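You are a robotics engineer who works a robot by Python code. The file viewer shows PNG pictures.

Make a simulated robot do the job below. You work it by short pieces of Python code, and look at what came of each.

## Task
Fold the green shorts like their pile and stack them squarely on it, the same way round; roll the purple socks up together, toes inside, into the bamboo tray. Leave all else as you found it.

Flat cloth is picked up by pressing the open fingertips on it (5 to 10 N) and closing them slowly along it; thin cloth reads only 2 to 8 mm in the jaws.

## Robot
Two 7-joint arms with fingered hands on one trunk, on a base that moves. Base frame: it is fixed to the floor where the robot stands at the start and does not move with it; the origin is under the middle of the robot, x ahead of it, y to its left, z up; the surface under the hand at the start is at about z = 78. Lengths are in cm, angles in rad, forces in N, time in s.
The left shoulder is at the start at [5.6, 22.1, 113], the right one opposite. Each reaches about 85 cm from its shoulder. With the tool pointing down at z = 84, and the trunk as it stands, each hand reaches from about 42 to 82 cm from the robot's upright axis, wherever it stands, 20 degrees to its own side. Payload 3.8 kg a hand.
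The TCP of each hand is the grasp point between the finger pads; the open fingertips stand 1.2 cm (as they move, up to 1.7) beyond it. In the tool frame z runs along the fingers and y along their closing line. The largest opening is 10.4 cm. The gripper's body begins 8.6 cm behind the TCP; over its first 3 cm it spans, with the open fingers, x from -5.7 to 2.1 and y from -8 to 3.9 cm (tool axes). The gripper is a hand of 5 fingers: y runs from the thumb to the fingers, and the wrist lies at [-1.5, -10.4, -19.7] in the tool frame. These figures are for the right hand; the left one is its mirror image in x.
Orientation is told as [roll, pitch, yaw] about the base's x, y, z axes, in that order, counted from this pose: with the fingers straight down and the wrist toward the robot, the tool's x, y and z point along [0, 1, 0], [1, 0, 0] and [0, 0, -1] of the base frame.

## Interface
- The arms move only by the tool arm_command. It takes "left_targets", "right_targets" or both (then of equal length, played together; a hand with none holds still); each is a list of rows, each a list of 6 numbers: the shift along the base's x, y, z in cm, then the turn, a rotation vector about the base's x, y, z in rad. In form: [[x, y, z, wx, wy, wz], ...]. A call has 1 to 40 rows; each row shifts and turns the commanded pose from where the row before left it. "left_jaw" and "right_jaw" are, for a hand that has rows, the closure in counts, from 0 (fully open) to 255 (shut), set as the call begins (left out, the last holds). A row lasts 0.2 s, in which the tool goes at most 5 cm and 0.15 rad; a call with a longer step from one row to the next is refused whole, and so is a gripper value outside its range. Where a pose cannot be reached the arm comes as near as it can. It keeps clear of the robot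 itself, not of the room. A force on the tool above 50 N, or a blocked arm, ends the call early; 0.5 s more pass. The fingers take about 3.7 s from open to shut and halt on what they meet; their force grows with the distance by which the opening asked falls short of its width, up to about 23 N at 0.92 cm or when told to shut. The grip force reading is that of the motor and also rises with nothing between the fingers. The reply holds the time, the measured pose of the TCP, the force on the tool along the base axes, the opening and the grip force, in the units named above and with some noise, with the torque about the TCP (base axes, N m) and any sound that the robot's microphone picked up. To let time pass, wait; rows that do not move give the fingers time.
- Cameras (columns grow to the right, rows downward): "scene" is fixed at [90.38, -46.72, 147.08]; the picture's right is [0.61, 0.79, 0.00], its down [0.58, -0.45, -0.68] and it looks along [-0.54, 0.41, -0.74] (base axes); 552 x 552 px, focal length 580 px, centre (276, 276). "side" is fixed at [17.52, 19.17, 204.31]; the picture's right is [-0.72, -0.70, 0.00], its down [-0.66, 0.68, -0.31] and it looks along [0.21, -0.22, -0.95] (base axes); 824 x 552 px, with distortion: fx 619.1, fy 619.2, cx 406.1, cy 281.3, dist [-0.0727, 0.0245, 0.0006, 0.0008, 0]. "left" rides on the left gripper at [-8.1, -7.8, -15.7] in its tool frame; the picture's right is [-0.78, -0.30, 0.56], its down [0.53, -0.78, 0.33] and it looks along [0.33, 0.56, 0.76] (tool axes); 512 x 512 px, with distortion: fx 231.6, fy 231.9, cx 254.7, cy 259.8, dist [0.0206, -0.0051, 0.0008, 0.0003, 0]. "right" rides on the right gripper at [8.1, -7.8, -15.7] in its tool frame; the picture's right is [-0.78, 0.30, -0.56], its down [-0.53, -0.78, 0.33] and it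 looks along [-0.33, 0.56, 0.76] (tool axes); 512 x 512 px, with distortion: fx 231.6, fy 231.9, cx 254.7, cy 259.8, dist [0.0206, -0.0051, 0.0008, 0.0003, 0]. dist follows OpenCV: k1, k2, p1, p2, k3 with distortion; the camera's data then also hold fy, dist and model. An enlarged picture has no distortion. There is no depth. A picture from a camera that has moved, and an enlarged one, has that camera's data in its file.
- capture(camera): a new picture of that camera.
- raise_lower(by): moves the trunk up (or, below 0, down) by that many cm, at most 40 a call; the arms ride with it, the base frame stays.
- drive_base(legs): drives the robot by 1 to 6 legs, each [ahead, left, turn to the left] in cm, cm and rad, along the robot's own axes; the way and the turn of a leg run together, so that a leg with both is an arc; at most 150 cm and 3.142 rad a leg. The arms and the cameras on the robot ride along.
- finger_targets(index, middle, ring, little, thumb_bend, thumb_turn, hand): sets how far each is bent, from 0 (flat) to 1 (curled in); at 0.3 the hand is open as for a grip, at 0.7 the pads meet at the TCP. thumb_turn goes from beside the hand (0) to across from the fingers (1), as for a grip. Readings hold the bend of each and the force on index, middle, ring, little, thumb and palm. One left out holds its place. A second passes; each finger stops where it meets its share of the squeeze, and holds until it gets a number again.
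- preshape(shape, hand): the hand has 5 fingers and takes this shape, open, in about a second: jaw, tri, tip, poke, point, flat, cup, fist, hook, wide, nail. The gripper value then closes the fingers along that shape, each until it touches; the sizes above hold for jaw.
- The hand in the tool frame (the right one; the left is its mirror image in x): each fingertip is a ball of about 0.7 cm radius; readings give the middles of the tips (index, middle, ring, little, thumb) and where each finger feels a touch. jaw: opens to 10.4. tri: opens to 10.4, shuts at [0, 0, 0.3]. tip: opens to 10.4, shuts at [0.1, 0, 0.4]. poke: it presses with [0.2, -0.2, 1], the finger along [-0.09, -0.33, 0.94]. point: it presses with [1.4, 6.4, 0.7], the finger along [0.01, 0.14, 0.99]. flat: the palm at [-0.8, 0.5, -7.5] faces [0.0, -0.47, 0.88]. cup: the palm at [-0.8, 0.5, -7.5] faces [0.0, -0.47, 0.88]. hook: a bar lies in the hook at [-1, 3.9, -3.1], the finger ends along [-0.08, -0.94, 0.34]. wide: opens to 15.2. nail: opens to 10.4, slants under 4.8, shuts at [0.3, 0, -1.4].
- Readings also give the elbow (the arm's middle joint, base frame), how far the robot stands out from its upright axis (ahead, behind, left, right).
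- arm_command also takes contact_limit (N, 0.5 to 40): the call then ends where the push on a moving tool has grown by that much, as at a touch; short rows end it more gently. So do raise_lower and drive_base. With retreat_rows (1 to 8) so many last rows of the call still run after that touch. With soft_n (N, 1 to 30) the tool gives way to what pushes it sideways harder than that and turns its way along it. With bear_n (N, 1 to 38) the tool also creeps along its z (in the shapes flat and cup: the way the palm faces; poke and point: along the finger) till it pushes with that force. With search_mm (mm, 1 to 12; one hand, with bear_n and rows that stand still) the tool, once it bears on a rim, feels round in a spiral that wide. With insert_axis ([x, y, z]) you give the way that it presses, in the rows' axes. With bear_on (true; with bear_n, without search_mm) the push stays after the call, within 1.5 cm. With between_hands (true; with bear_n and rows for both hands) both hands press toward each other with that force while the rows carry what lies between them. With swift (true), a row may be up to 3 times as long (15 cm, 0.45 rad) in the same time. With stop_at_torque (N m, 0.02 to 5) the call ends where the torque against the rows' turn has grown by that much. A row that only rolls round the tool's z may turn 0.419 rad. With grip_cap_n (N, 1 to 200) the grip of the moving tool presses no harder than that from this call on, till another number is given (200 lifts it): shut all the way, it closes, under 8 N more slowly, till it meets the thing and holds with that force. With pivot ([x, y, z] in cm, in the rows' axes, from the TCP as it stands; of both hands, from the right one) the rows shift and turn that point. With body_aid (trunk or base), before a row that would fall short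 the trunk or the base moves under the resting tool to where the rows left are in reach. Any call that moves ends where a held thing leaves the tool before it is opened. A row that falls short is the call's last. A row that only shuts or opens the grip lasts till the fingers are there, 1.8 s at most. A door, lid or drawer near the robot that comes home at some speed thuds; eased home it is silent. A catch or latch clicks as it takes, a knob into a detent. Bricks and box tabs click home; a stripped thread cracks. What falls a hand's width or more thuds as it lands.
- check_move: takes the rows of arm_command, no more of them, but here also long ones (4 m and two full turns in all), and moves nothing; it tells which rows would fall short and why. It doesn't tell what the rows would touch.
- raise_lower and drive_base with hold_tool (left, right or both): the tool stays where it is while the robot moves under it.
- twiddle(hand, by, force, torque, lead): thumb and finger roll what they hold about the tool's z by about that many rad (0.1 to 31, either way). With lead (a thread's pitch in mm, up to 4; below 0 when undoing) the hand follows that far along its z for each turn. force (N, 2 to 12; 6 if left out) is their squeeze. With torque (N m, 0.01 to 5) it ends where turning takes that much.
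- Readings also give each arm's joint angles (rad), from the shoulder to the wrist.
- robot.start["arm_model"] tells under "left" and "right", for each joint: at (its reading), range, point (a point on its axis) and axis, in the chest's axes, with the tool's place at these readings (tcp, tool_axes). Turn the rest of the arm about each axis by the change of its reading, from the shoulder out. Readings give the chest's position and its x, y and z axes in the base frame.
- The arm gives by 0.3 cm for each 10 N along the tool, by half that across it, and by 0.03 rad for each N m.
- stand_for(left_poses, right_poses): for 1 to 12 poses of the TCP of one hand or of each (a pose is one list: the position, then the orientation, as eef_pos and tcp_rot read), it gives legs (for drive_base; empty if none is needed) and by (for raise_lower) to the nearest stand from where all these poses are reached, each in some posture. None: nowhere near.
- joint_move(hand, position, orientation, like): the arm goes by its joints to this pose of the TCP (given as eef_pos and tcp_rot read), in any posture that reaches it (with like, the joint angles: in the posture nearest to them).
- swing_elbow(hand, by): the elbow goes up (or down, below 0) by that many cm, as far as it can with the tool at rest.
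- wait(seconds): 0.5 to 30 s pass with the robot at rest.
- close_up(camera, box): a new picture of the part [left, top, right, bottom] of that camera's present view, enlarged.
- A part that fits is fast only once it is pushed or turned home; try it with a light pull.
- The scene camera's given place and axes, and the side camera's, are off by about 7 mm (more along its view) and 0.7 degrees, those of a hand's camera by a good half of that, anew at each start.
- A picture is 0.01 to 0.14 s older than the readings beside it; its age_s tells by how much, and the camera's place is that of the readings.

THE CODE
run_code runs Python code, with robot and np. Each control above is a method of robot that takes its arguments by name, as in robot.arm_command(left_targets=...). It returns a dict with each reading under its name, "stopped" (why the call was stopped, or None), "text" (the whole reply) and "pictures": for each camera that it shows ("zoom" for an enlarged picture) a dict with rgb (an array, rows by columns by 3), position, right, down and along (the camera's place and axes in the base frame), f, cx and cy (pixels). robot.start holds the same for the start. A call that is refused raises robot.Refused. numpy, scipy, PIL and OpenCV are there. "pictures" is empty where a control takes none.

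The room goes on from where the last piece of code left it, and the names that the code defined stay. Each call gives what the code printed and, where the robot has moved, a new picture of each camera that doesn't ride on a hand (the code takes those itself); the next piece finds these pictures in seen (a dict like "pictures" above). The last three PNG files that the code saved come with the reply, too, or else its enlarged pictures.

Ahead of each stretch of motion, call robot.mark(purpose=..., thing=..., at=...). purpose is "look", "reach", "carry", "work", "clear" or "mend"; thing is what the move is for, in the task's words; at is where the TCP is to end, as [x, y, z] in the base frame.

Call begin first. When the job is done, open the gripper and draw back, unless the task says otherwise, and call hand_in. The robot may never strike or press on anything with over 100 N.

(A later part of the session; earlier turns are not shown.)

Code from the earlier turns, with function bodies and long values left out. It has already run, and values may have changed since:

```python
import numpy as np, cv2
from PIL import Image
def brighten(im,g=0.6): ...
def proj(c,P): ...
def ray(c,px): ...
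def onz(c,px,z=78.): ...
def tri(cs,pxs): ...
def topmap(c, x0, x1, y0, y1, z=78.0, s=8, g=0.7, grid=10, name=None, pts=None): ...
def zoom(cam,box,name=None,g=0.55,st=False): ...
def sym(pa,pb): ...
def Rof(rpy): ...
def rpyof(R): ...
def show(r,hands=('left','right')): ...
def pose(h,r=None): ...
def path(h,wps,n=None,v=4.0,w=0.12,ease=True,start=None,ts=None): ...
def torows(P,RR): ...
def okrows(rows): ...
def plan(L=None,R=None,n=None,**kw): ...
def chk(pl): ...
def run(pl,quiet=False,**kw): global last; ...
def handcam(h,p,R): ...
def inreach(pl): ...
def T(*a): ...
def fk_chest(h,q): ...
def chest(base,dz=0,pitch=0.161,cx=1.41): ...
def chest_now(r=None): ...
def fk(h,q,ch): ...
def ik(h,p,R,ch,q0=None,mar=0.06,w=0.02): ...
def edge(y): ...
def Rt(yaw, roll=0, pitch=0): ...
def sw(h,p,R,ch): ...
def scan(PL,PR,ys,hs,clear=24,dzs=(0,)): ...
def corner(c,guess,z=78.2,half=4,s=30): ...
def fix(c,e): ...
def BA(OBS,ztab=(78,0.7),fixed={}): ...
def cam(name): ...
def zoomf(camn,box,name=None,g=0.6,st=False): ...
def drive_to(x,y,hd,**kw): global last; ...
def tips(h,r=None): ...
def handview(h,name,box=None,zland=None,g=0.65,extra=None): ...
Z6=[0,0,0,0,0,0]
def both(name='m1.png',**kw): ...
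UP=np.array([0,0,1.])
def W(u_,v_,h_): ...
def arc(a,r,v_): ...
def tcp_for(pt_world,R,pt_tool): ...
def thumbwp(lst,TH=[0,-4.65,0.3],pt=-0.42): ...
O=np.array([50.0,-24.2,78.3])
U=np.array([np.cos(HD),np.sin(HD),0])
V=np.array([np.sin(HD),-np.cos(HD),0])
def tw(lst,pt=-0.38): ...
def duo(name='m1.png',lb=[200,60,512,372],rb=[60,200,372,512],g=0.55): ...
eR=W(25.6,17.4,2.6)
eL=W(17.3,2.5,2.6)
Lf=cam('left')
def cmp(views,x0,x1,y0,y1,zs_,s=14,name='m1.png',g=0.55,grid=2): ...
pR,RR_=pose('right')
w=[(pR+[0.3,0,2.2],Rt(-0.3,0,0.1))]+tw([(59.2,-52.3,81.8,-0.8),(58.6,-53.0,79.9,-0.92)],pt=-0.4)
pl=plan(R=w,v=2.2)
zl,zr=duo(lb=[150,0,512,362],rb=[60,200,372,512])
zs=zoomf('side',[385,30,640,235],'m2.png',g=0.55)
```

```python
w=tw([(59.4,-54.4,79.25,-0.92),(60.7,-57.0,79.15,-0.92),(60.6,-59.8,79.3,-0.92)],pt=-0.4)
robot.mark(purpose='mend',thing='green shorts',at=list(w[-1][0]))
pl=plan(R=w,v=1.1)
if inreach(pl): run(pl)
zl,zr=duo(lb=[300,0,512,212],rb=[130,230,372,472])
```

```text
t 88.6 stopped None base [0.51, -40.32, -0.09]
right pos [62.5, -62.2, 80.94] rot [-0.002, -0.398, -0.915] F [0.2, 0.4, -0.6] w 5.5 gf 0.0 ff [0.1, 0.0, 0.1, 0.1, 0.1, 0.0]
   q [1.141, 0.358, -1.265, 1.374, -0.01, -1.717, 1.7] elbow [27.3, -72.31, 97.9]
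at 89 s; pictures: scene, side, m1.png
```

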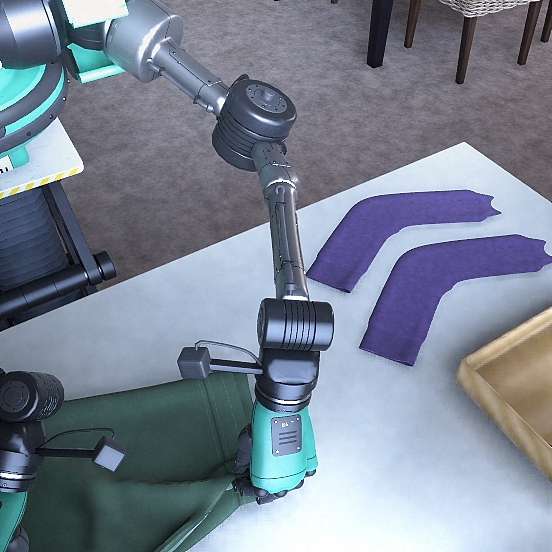

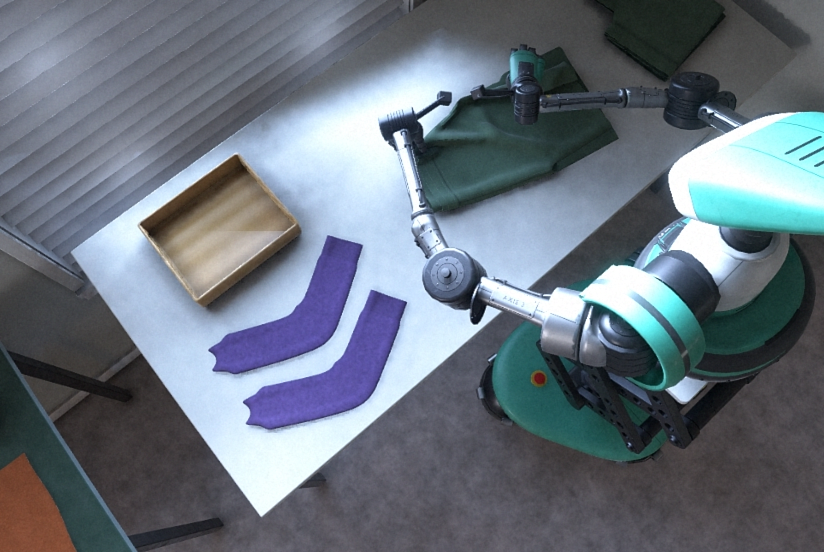

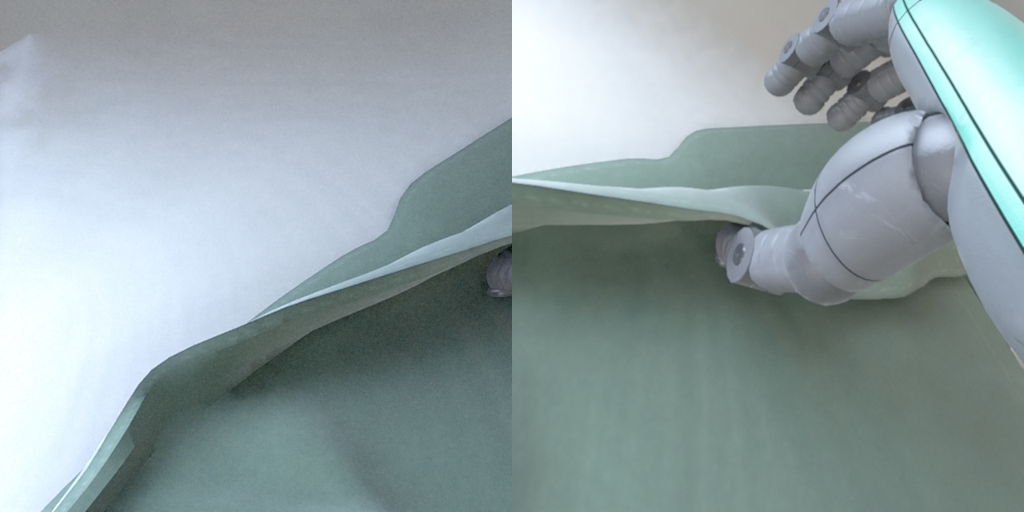

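```python
w=tw([(59.6,-62.8,79.3,-1.0),(58.6,-66,79.3,-1.05)],pt=-0.4)
robot.mark(purpose='mend',thing='green shorts',at=list(w[-1][0]))
pl=plan(R=w,v=1.1)
if inreach(pl): run(pl)
zl,zr=duo(lb=[150,0,512,362],rb=[100,200,412,512])
zs=zoomf('side',[440,20,640,160],'m2.png',g=0.5)
```

```text
t 90.8 stopped None base [0.51, -40.32, -0.09]
right pos [60.15, -68.65, 80.92] rot [0.0, -0.396, -1.049] F [0.0, 0.5, -0.6] w 5.5 gf 0.0 ff [0.0, 0.0, 0.0, 0.0, 0.1, 0.0]
   q [1.105, 0.49, -1.222, 1.457, 0.01, -1.78, 1.744] elbow [25.4, -75.8, 97.99]
at 91 s; pictures: scene, side, m1.png, m2.png
```

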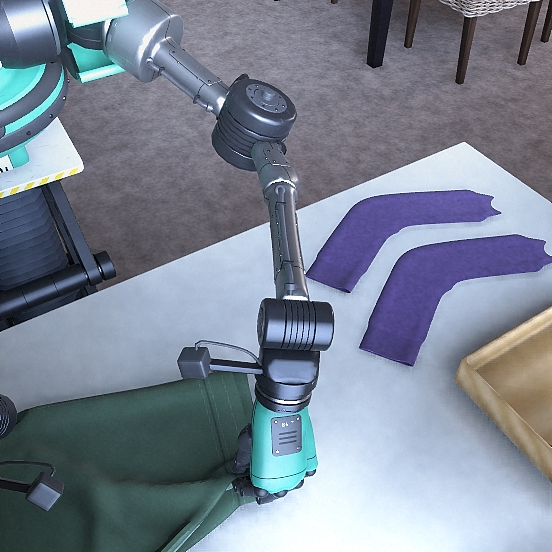

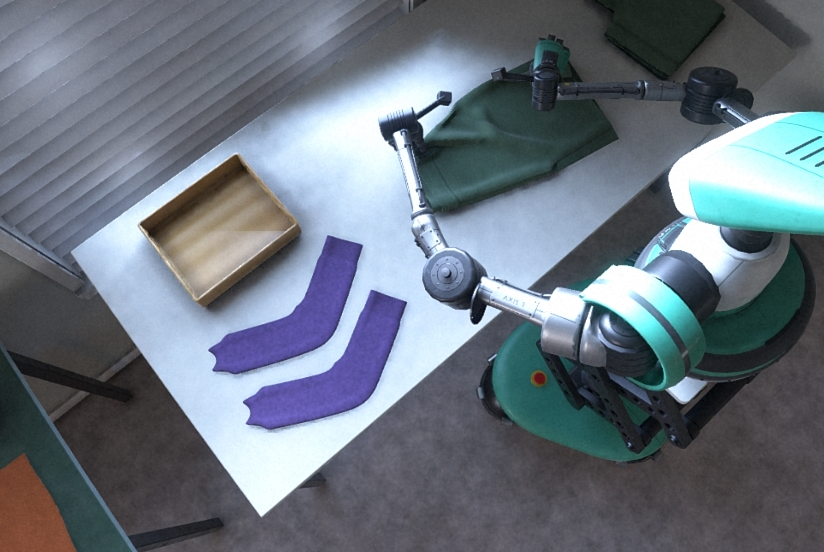

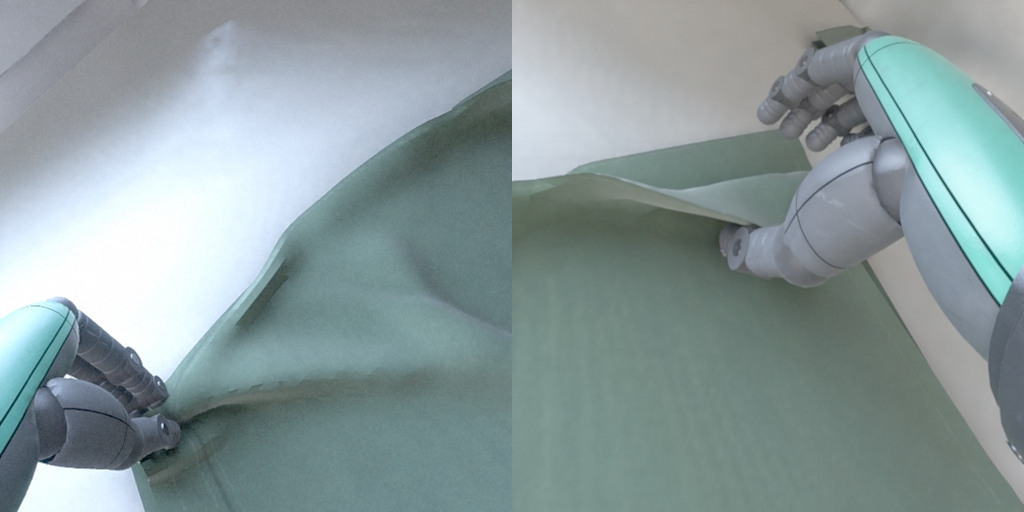

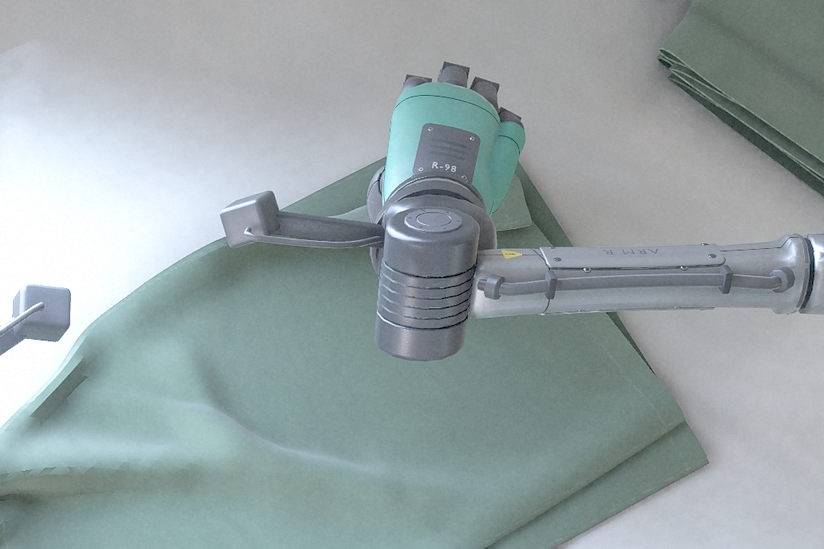

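```python
w=tw([(58.0,-69.3,79.25,-0.95)],pt=-0.4)
robot.mark(purpose='mend',thing='green shorts',at=list(w[-1][0]))
pl=plan(R=w,v=1.1)
if inreach(pl): run(pl)
zl,zr=duo(lb=[150,0,512,362],rb=[160,230,372,442])
zs=zoomf('side',[480,20,640,130],'m2.png',g=0.5)
```

```text
t 92.2 stopped None base [0.51, -40.32, -0.09]
right pos [59.78, -71.89, 80.89] rot [0.001, -0.402, -0.953] F [-0.1, 0.4, -0.6] w 5.5 gf 0.2 ff [0.0, 0.1, 0.0, 0.0, 0.0, 0.0]
   q [1.073, 0.632, -1.21, 1.567, 0.017, -1.665, 1.696] elbow [23.12, -79.31, 98.39]
at 92 s; pictures: scene, side, m1.png, m2.png
```

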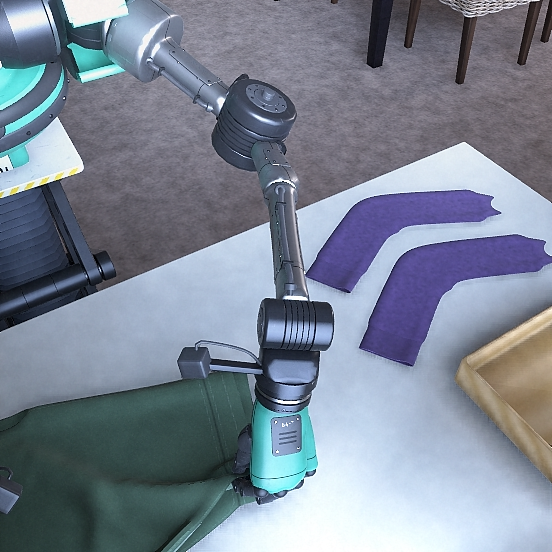

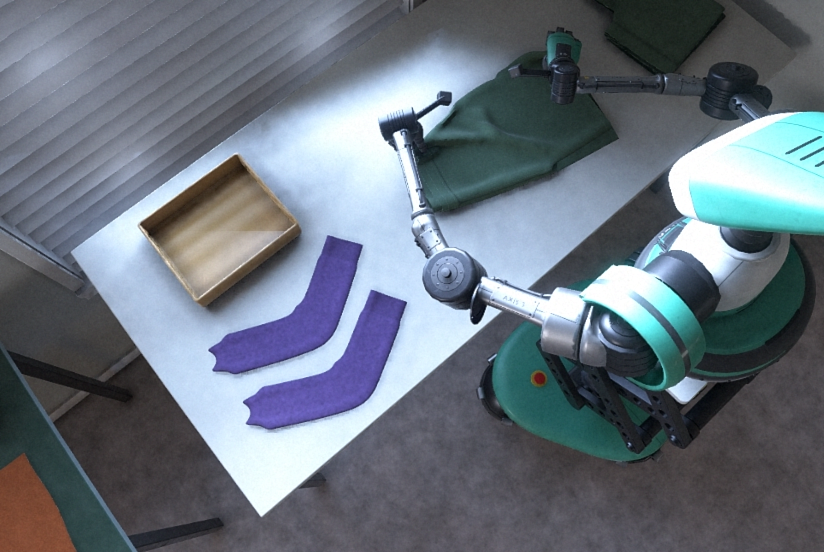

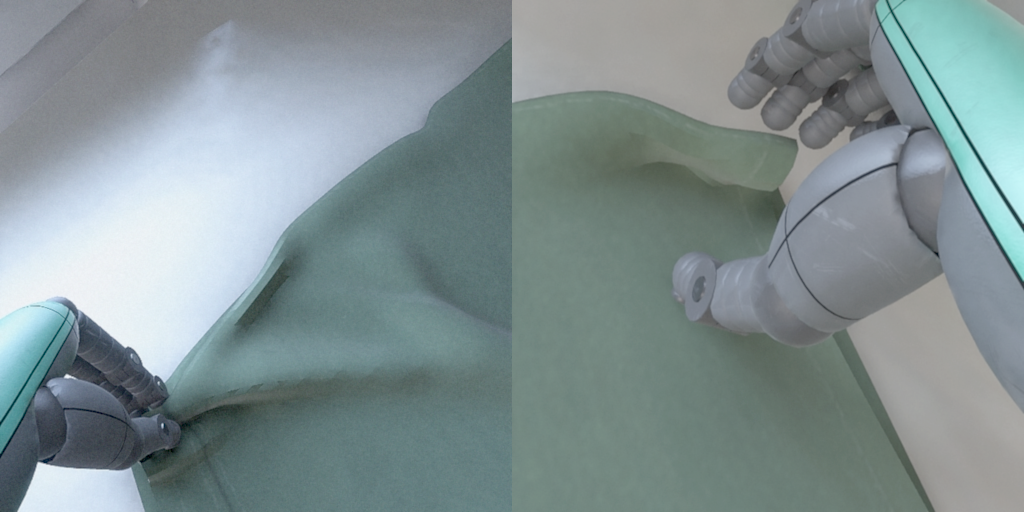

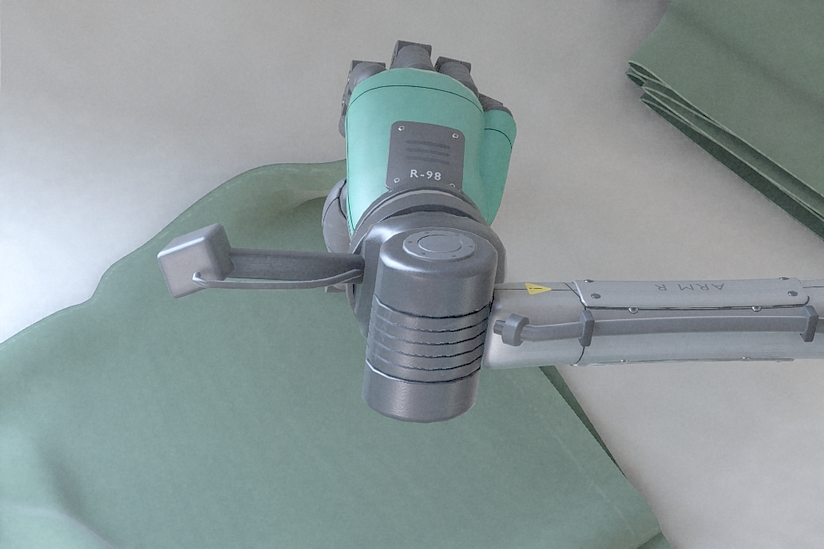

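```python
for nm,px,z in [('base hem',(262,190),78.7),('base2',(200,180),78.7),('base3',(150,163),78.7),('top hem',(284,141),80),('top2',(205,128),80),('top3',(100,91),79.3)]:
    p=onz(zr,px,z); print(nm,p.round(1),'uv',((p-O)@U).round(1),((p-O)@V).round(1))
Rf=cam('right')
cmp([Rf,zs],48,72,-84,-54,[78.7,80],s=19)
```

```text
base hem [ 58.9 -76.6  78.7] uv 27.9 45.2
base2 [ 60.7 -73.6  78.7] uv 28.4 41.8
base3 [ 62.2 -71.8  78.7] uv 29.2 39.6
top hem [ 60.  -78.5  80. ] uv 29.7 46.5
top2 [ 62.1 -74.1  80. ] uv 30.0 41.7
top3 [ 65.3 -71.2  79.3] uv 31.8 37.9
at 92 s; pictures: m1.png
```

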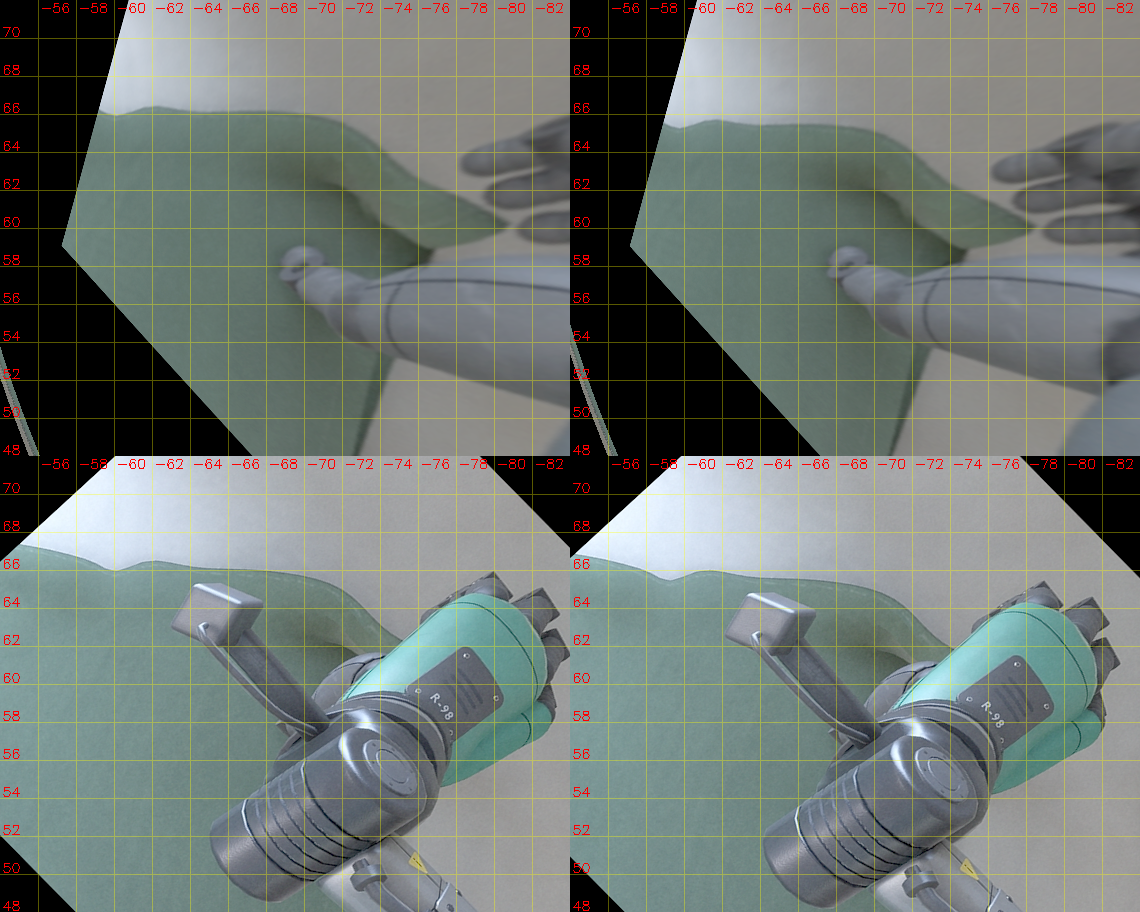

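```python
Rg=Rt(-0.6,0,-0.05); g=np.array([61.1,-74.2,79.65])
robot.mark(purpose='mend',thing='green shorts',at=list(g))
pl=plan(R=[(np.array([61.2,-74.2,80.6]),Rt(-0.72,0,-0.3)),(g,Rg)],v=1.5)
if inreach(pl):
    run(pl); print(tips('right').round(1))
    run({'right_targets':[Z6]*5},right_jaw=255)
zl,zr=duo(lb=[150,0,512,362],rb=[160,200,372,412])
```

```text
t 94.0 stopped None base [0.51, -40.32, -0.09]
right pos [61.13, -74.13, 79.74] rot [0.0, -0.056, -0.599] F [0.2, 0.2, -0.3] w 5.5 gf 0.0 ff [0.0, 0.1, 0.1, 0.0, 0.1, 0.0]
   q [1.122, 0.798, -1.122, 1.511, 0.499, -1.265, 1.251] elbow [21.22, -83.2, 101.31]
[[ 64.4 -75.6  79.6]
 [ 63.4 -77.   79.7]
 [ 62.5 -78.4  79.9]
 [ 61.8 -79.8  81.1]
 [ 58.2 -72.1  79.2]]
t 98.0 stopped None base [0.51, -40.32, -0.09]
right pos [61.14, -74.14, 79.7] rot [-0.002, -0.058, -0.601] F [0.2, 0.3, -0.4] w 0.0 gf 22.9 ff [0.0, 0.0, 0.1, 0.0, 0.0, 0.0]
   q [1.121, 0.796, -1.122, 1.511, 0.497, -1.265, 1.253] elbow [21.22, -83.2, 101.31]
at 98 s; pictures: scene, side, m1.png
```

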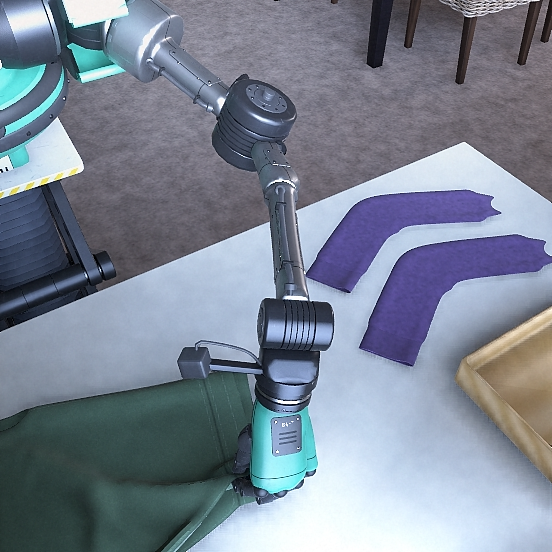

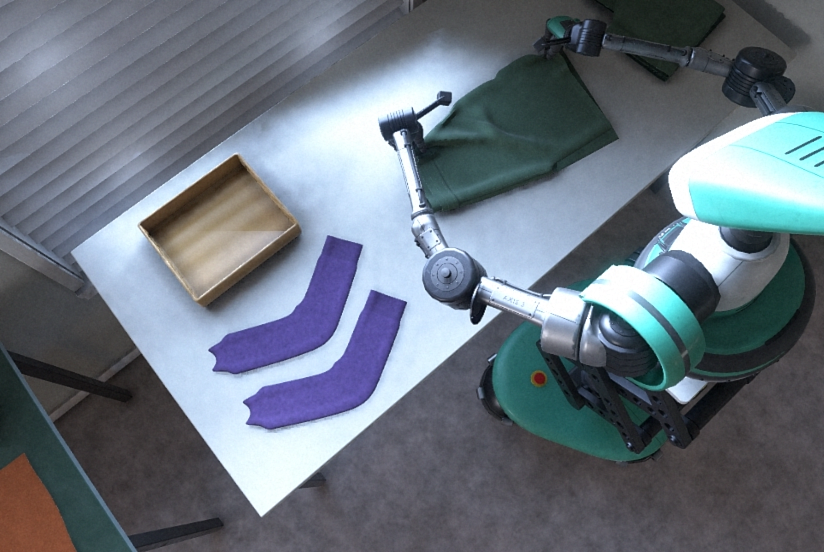

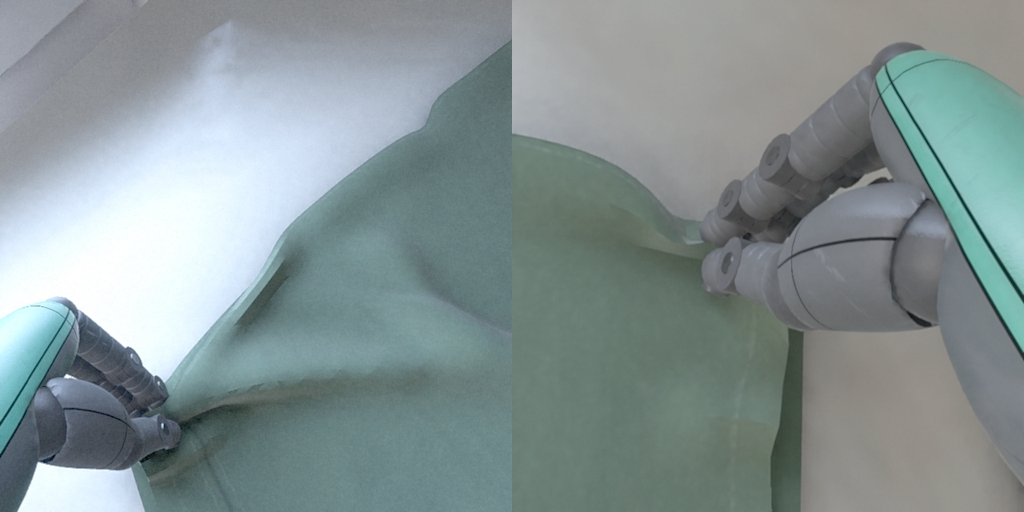

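```python
zs=zoomf('side',[385,30,640,235],'m2.png',g=0.55)
def uv(p): p=np.asarray(p); return np.round([(p-O)@U,(p-O)@V],1)
def uvmap(c,u0,u1,v0,v1,z=78.3,s=14,g=0.55,grid=5,name=None):
    us=np.arange(u1,u0,-1/s); vs=np.arange(v0,v1,1/s); A,B=np.meshgrid(us,vs,indexing='ij')
    P=O+A[...,None]*U+B[...,None]*V; P[...,2]=z
    m=proj(c,P).astype(np.float32); im=np.ascontiguousarray(brighten(cv2.remap(c['rgb'],m[...,0],m[...,1],cv2.INTER_CUBIC),g)); ov=im.copy()
    for a in np.arange(np.ceil(u0/grid)*grid,u1,grid): r_=int(round((u1-a)*s)); cv2.line(ov,(0,r_),(im.shape[1],r_),(255,255,0),1)
    for b in np.arange(np.ceil(v0/grid)*grid,v1,grid): c_=int(round((b-v0)*s)); cv2.line(ov,(c_,0),(c_,im.shape[0]),(255,255,0),1)
    im=cv2.addWeighted(ov,0.3,im,0.7,0)
    for a in np.arange(np.ceil(u0/grid)*grid,u1,grid): cv2.putText(im,'%d'%a,(2,int(round((u1-a)*s))-2),0,0.45,(255,0,0),1)
    for b in np.arange(np.ceil(v0/grid)*grid,v1,grid): cv2.putText(im,'%d'%b,(int(round((b-v0)*s))+2,12),0,0.45,(255,0,0),1)
    if name: Image.fromarray(im).save(name)
    return im
uvmap(zs,-3,37,-4,53,name='m1.png',s=17)
print(uv(pose('left')[0]),uv(pose('right')[0]),uv(onz(zr,(260,460),78.4)),uv(onz(zr,(290,460),78.0)))
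```

```text
[17.3  2.5] [29.1 42.1] [23.2 45. ] [23.3 46.6]
at 98 s; pictures: m2.png, m1.png
```

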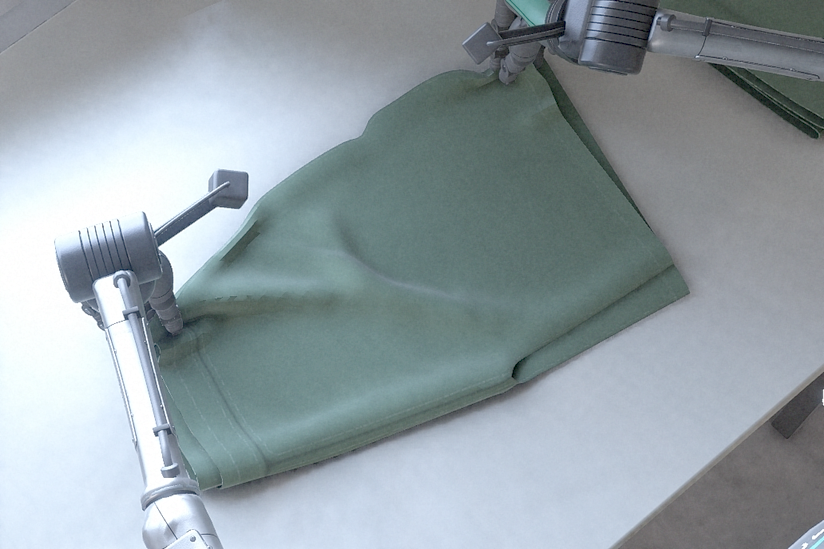

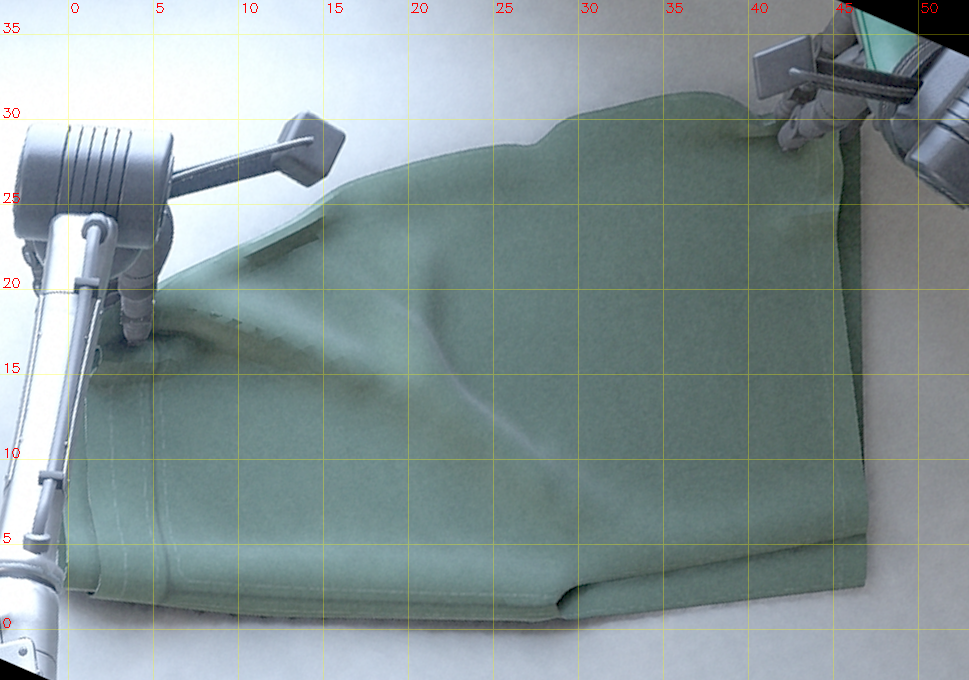

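```python
def arcf(th,r,u0,v_): return W(u0+r*np.cos(th),v_,r*np.sin(th)+0.3)
L=[(arcf(0.45,16.4,0.2,2.5),Rt(-0.39,-0.15,0.4)),(arcf(0.9,15.8,0.2,2.5),Rt(-0.39,0,0.45))]
R=[(arcf(0.42,28.6,-1.2,43.0),Rt(-0.42,0,0.25)),(arcf(0.9,27.3,-1.2,43.6),Rt(-0.33,0,0.42))]
robot.mark(purpose='mend',thing='green shorts',at=list(R[-1][0]))
pl=plan(L=L,R=R,v=2.4,ts=[0.48,1])
if inreach(pl): run(pl)
both('m1.png',box=[0,0,512,512])
zs=zoomf('side',[385,0,660,235],'m2.png',g=0.55)
```

```text
t 101.2 stopped None base [0.51, -40.32, -0.09]
left pos [58.39, -30.31, 90.92] rot [0.002, 0.455, -0.392] F [0.6, -2.4, -0.2] w 0.0 gf 22.8 ff [0.0, 0.1, 0.1, 0.0, 0.0, 0.0]
   q [1.527, 0.611, -1.262, 1.403, 1.288, -1.555, 0.442] elbow [34.41, -6.4, 108.7]
right pos [48.22, -70.55, 99.97] rot [0.0, 0.424, -0.328] F [0.0, 0.4, -1.1] w 0.0 gf 23.1 ff [0.0, 0.0, 0.0, 0.0, 0.0, 0.1]
   q [1.391, 0.941, -0.867, 1.752, 1.248, -1.881, 0.876] elbow [20.5, -86.41, 108.4]
at 102 s; pictures: scene, side, m1.png, m2.png
```

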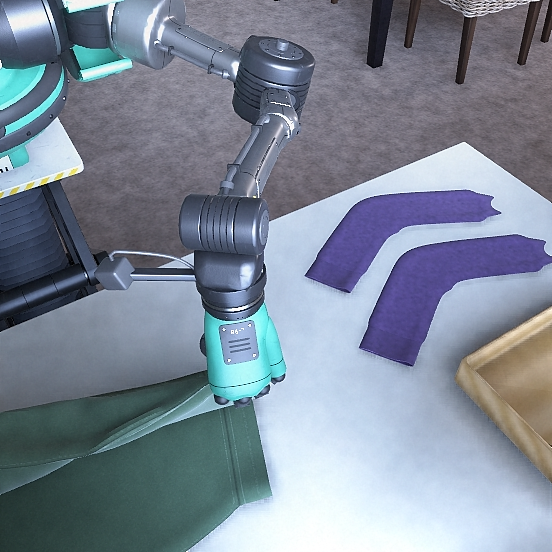

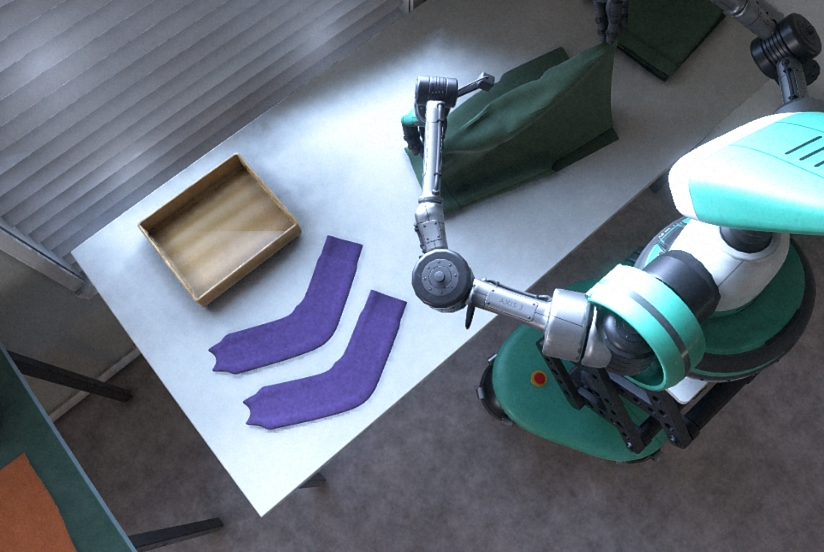

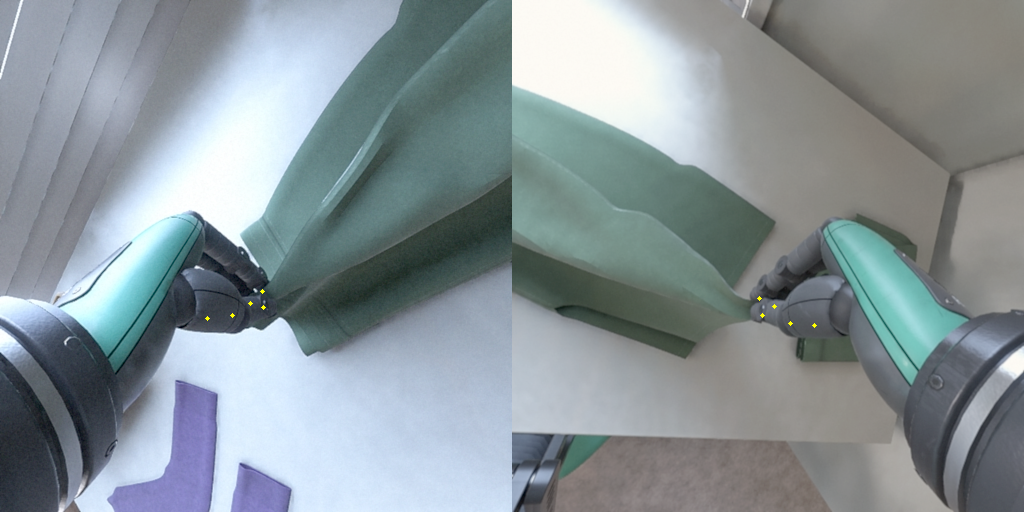

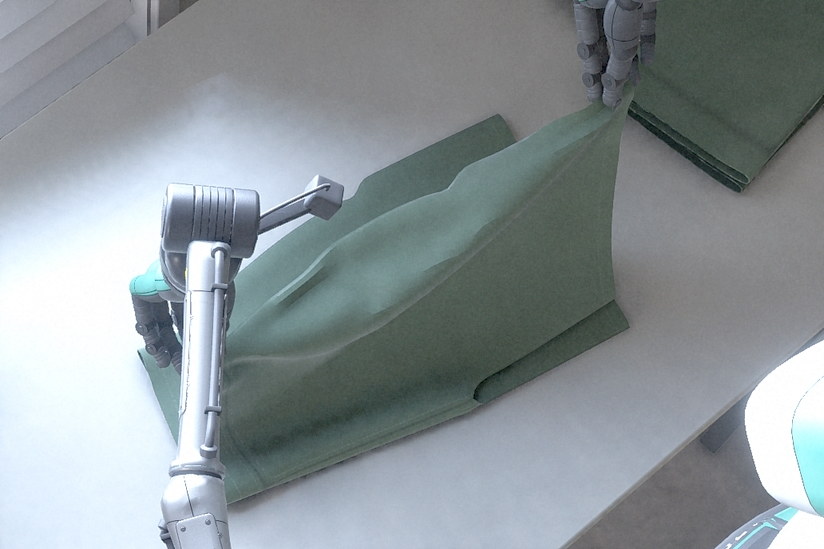

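```python
L=[(arcf(1.3,15.9,0.2,2.5),Rt(-0.39,0,0.42))]
R=[(arcf(1.35,27.6,-1.2,43.7),Rt(-0.25,0,0.36))]
robot.mark(purpose='mend',thing='green shorts',at=list(R[-1][0]))
pl=plan(L=L,R=R,v=2.0)
if inreach(pl): run(pl)
both('m1.png',box=[0,0,512,512])
zs=zoomf('side',[385,0,660,235],'m2.png',g=0.55)
uvmap(zs,-6,20,-4,53,name='m3.png',s=17);
```

```text
t 104.2 stopped None base [0.51, -40.32, -0.09]
left pos [53.09, -28.15, 93.97] rot [-0.004, 0.424, -0.385] F [0.4, -1.9, 0.1] w 0.0 gf 23.1 ff [0.0, 0.0, 0.1, 0.0, 0.0, 0.0]
   q [1.517, 0.803, -1.204, 1.717, 1.332, -1.611, 0.565] elbow [31.7, -1.52, 109.2]
right pos [38.05, -66.52, 105.5] rot [0.002, 0.362, -0.253] F [0.7, 0.9, -1.5] w 0.0 gf 23.0 ff [0.1, 0.0, 0.1, 0.0, 0.0, 0.0]
   q [1.588, 1.154, -0.93, 2.159, 1.539, -1.904, 1.098] elbow [15.71, -89.4, 112.71]
at 105 s; pictures: scene, side, m1.png, m2.png, m3.png
```

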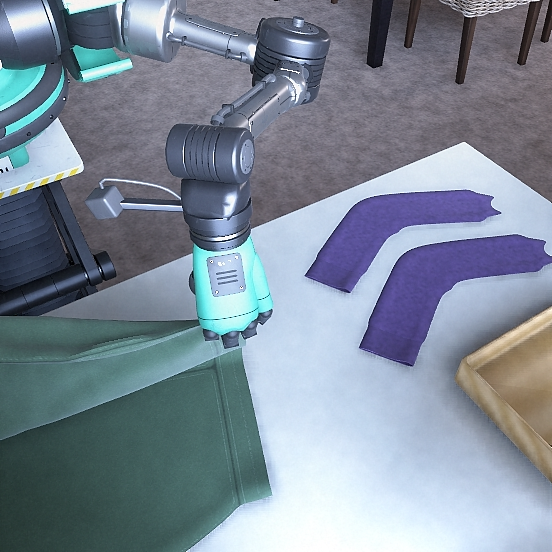

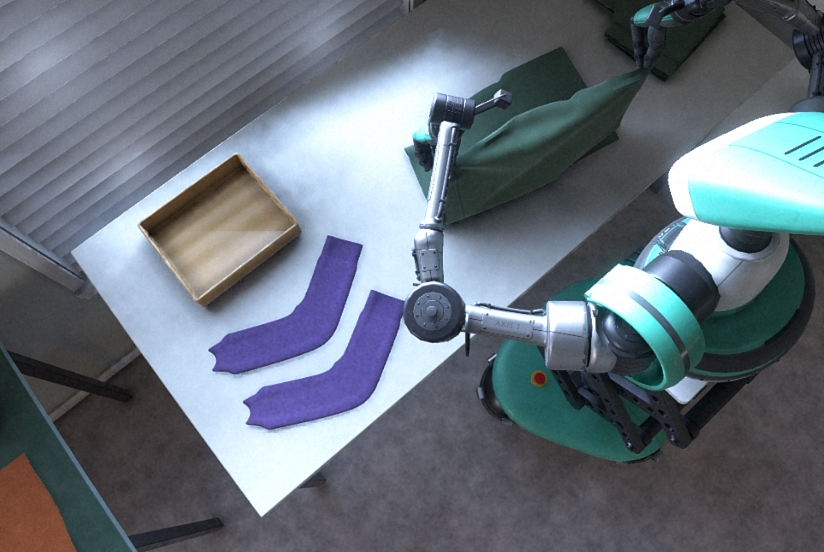

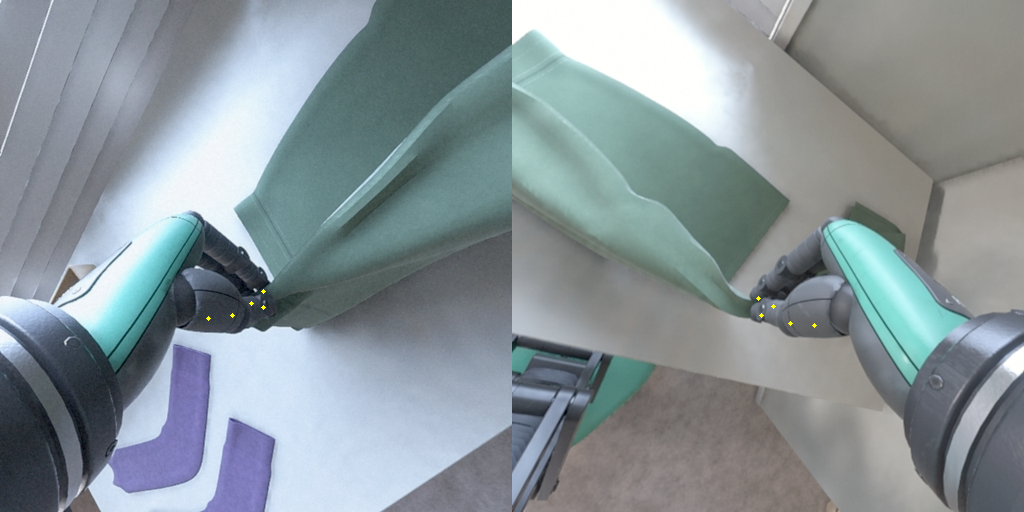

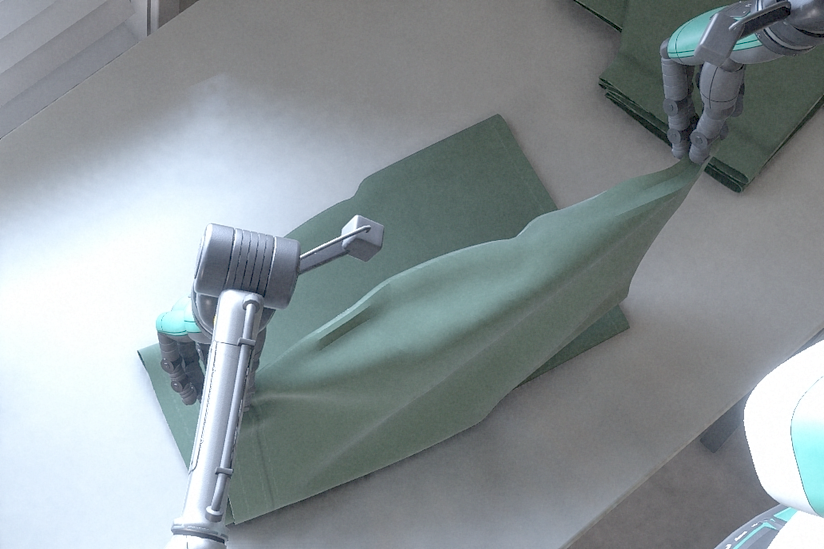

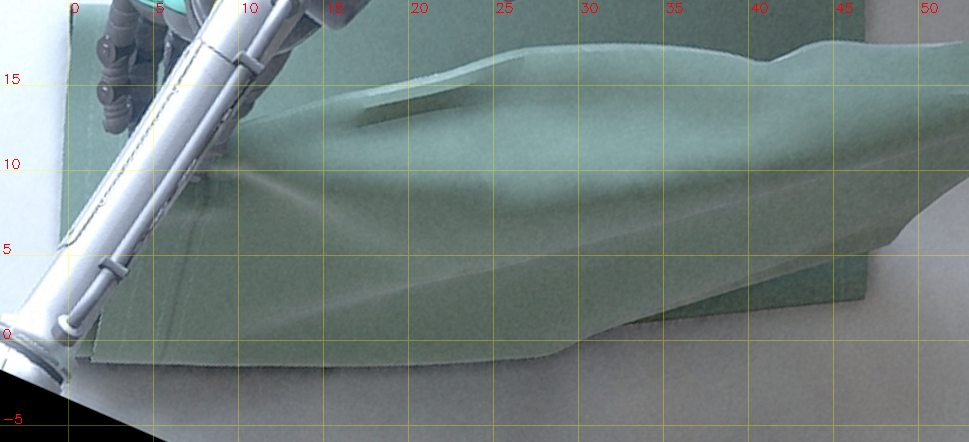

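```python
L=[(W(4.6,2.5,13.9),Rt(-0.39,0,0.42)),(W(8.6,2.5,10.6),Rt(-0.39,0,0.48)),(W(12.8,2.5,6.3),Rt(-0.39,0,0.55)),(W(15.8,2.5,2.6),Rt(-0.39,0,0.6))]
R=[(W(3.2,43.7,22.6),Rt(-0.25,0,0.3)),(W(10,43.7,17.8),Rt(-0.27,0,0.38)),(W(19,43.7,9.6),Rt(-0.3,0,0.5)),(W(25.7,43.7,2.6),Rt(-0.33,0,0.6))]
robot.mark(purpose='mend',thing='green shorts',at=list(R[-1][0]))
pl=plan(L=L,R=R,v=2.0,ts=[0.16,0.38,0.72,1])
if inreach(pl): run(pl)
both('m1.png',box=[0,0,512,512])
zs=zoomf('side',[385,20,650,235],'m2.png',g=0.55)
uvmap(zs,-4,37,-4,53,name='m3.png',s=16);
```

```text
t 110.0 stopped None base [0.51, -40.32, -0.09]
left pos [63.75, -32.44, 80.84] rot [0.003, 0.592, -0.393] F [0.8, -1.9, 0.6] w 0.0 gf 23.1 ff [0.0, 0.0, 0.0, 0.1, 0.0, 0.0]
   q [1.485, 0.192, -1.326, 0.635, 1.262, -1.436, 0.124] elbow [36.7, -18.3, 106.62]
right pos [57.44, -74.32, 80.88] rot [0.0, 0.597, -0.323] F [-0.4, 0.7, -0.5] w 0.0 gf 23.5 ff [0.0, 0.0, 0.1, 0.0, 0.1, 0.0]
   q [1.368, 0.628, -1.176, 0.953, 1.21, -1.496, 0.504] elbow [26.49, -79.61, 105.1]
at 110 s; pictures: scene, side, m1.png, m2.png, m3.png
```

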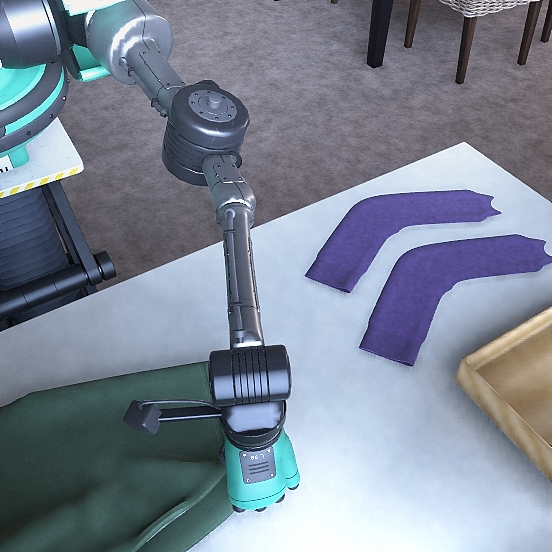

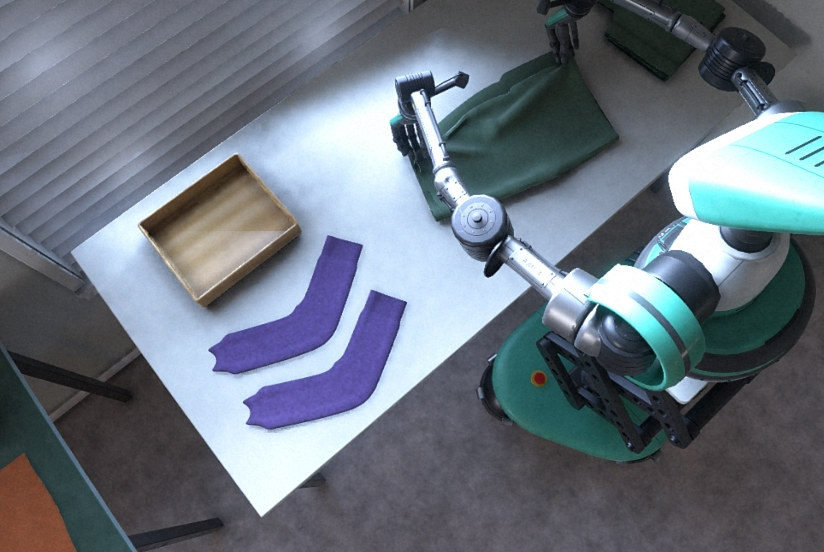

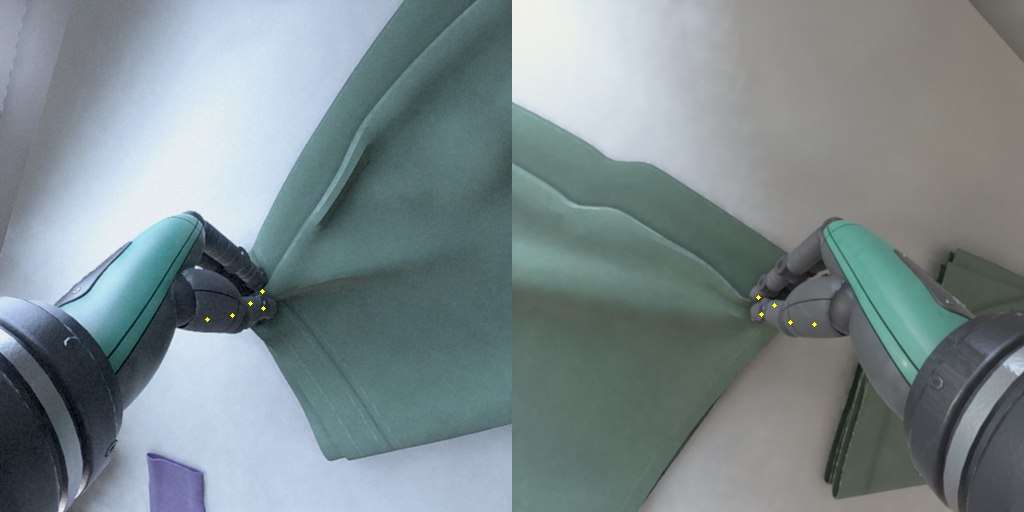

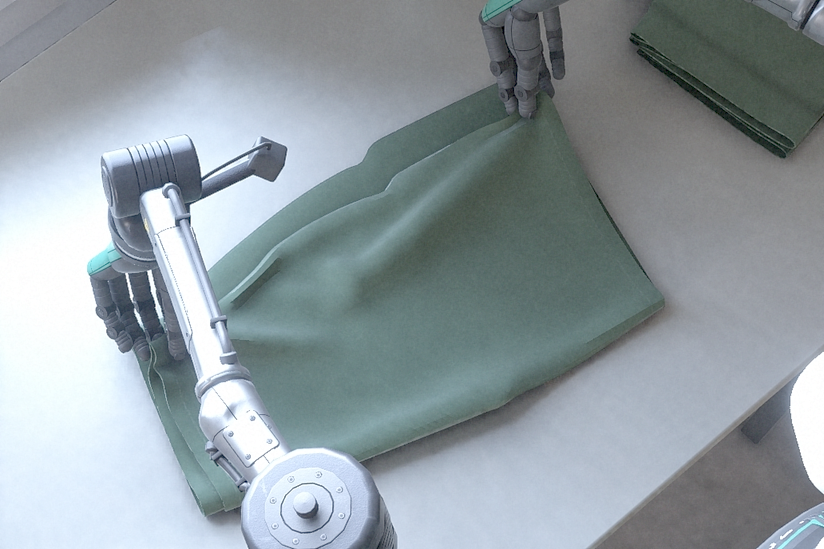

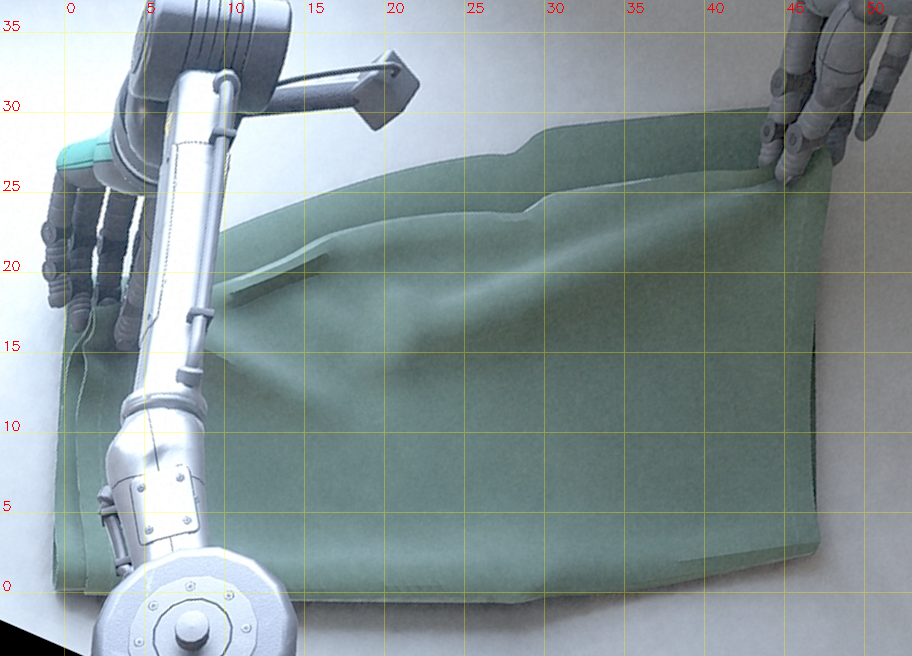

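```python
L=[(W(17.9,2.4,2.3),Rt(-0.39,0,0.5))]
R=[(W(28.1,43.7,2.3),Rt(-0.33,0,0.58))]
robot.mark(purpose='mend',thing='green shorts',at=list(R[-1][0]))
pl=plan(L=L,R=R,v=0.8)
if inreach(pl): run(pl)
both('m1.png',box=[0,0,512,512])
zs=zoomf('side',[385,20,650,235],g=0.55)
uvmap(zs,-4,37,-4,53,name='m3.png',s=16);
```

```text
t 111.5 stopped None base [0.51, -40.32, -0.09]
left pos [65.63, -33.26, 80.66] rot [-0.002, 0.505, -0.393] F [0.6, -1.6, 0.2] w 0.0 gf 22.2 ff [0.0, 0.0, 0.1, 0.0, 0.1, 0.1]
   q [1.48, 0.183, -1.311, 0.62, 1.241, -1.349, 0.117] elbow [36.7, -18.59, 106.5]
right pos [59.59, -75.25, 80.63] rot [0.003, 0.579, -0.332] F [0.0, 0.5, -1.0] w 0.0 gf 23.5 ff [0.0, 0.0, 0.1, 0.1, 0.0, 0.0]
   q [1.405, 0.538, -1.175, 0.761, 1.192, -1.457, 0.421] elbow [28.22, -77.4, 105.6]
at 112 s; pictures: scene, side, m1.png, m3.png
```

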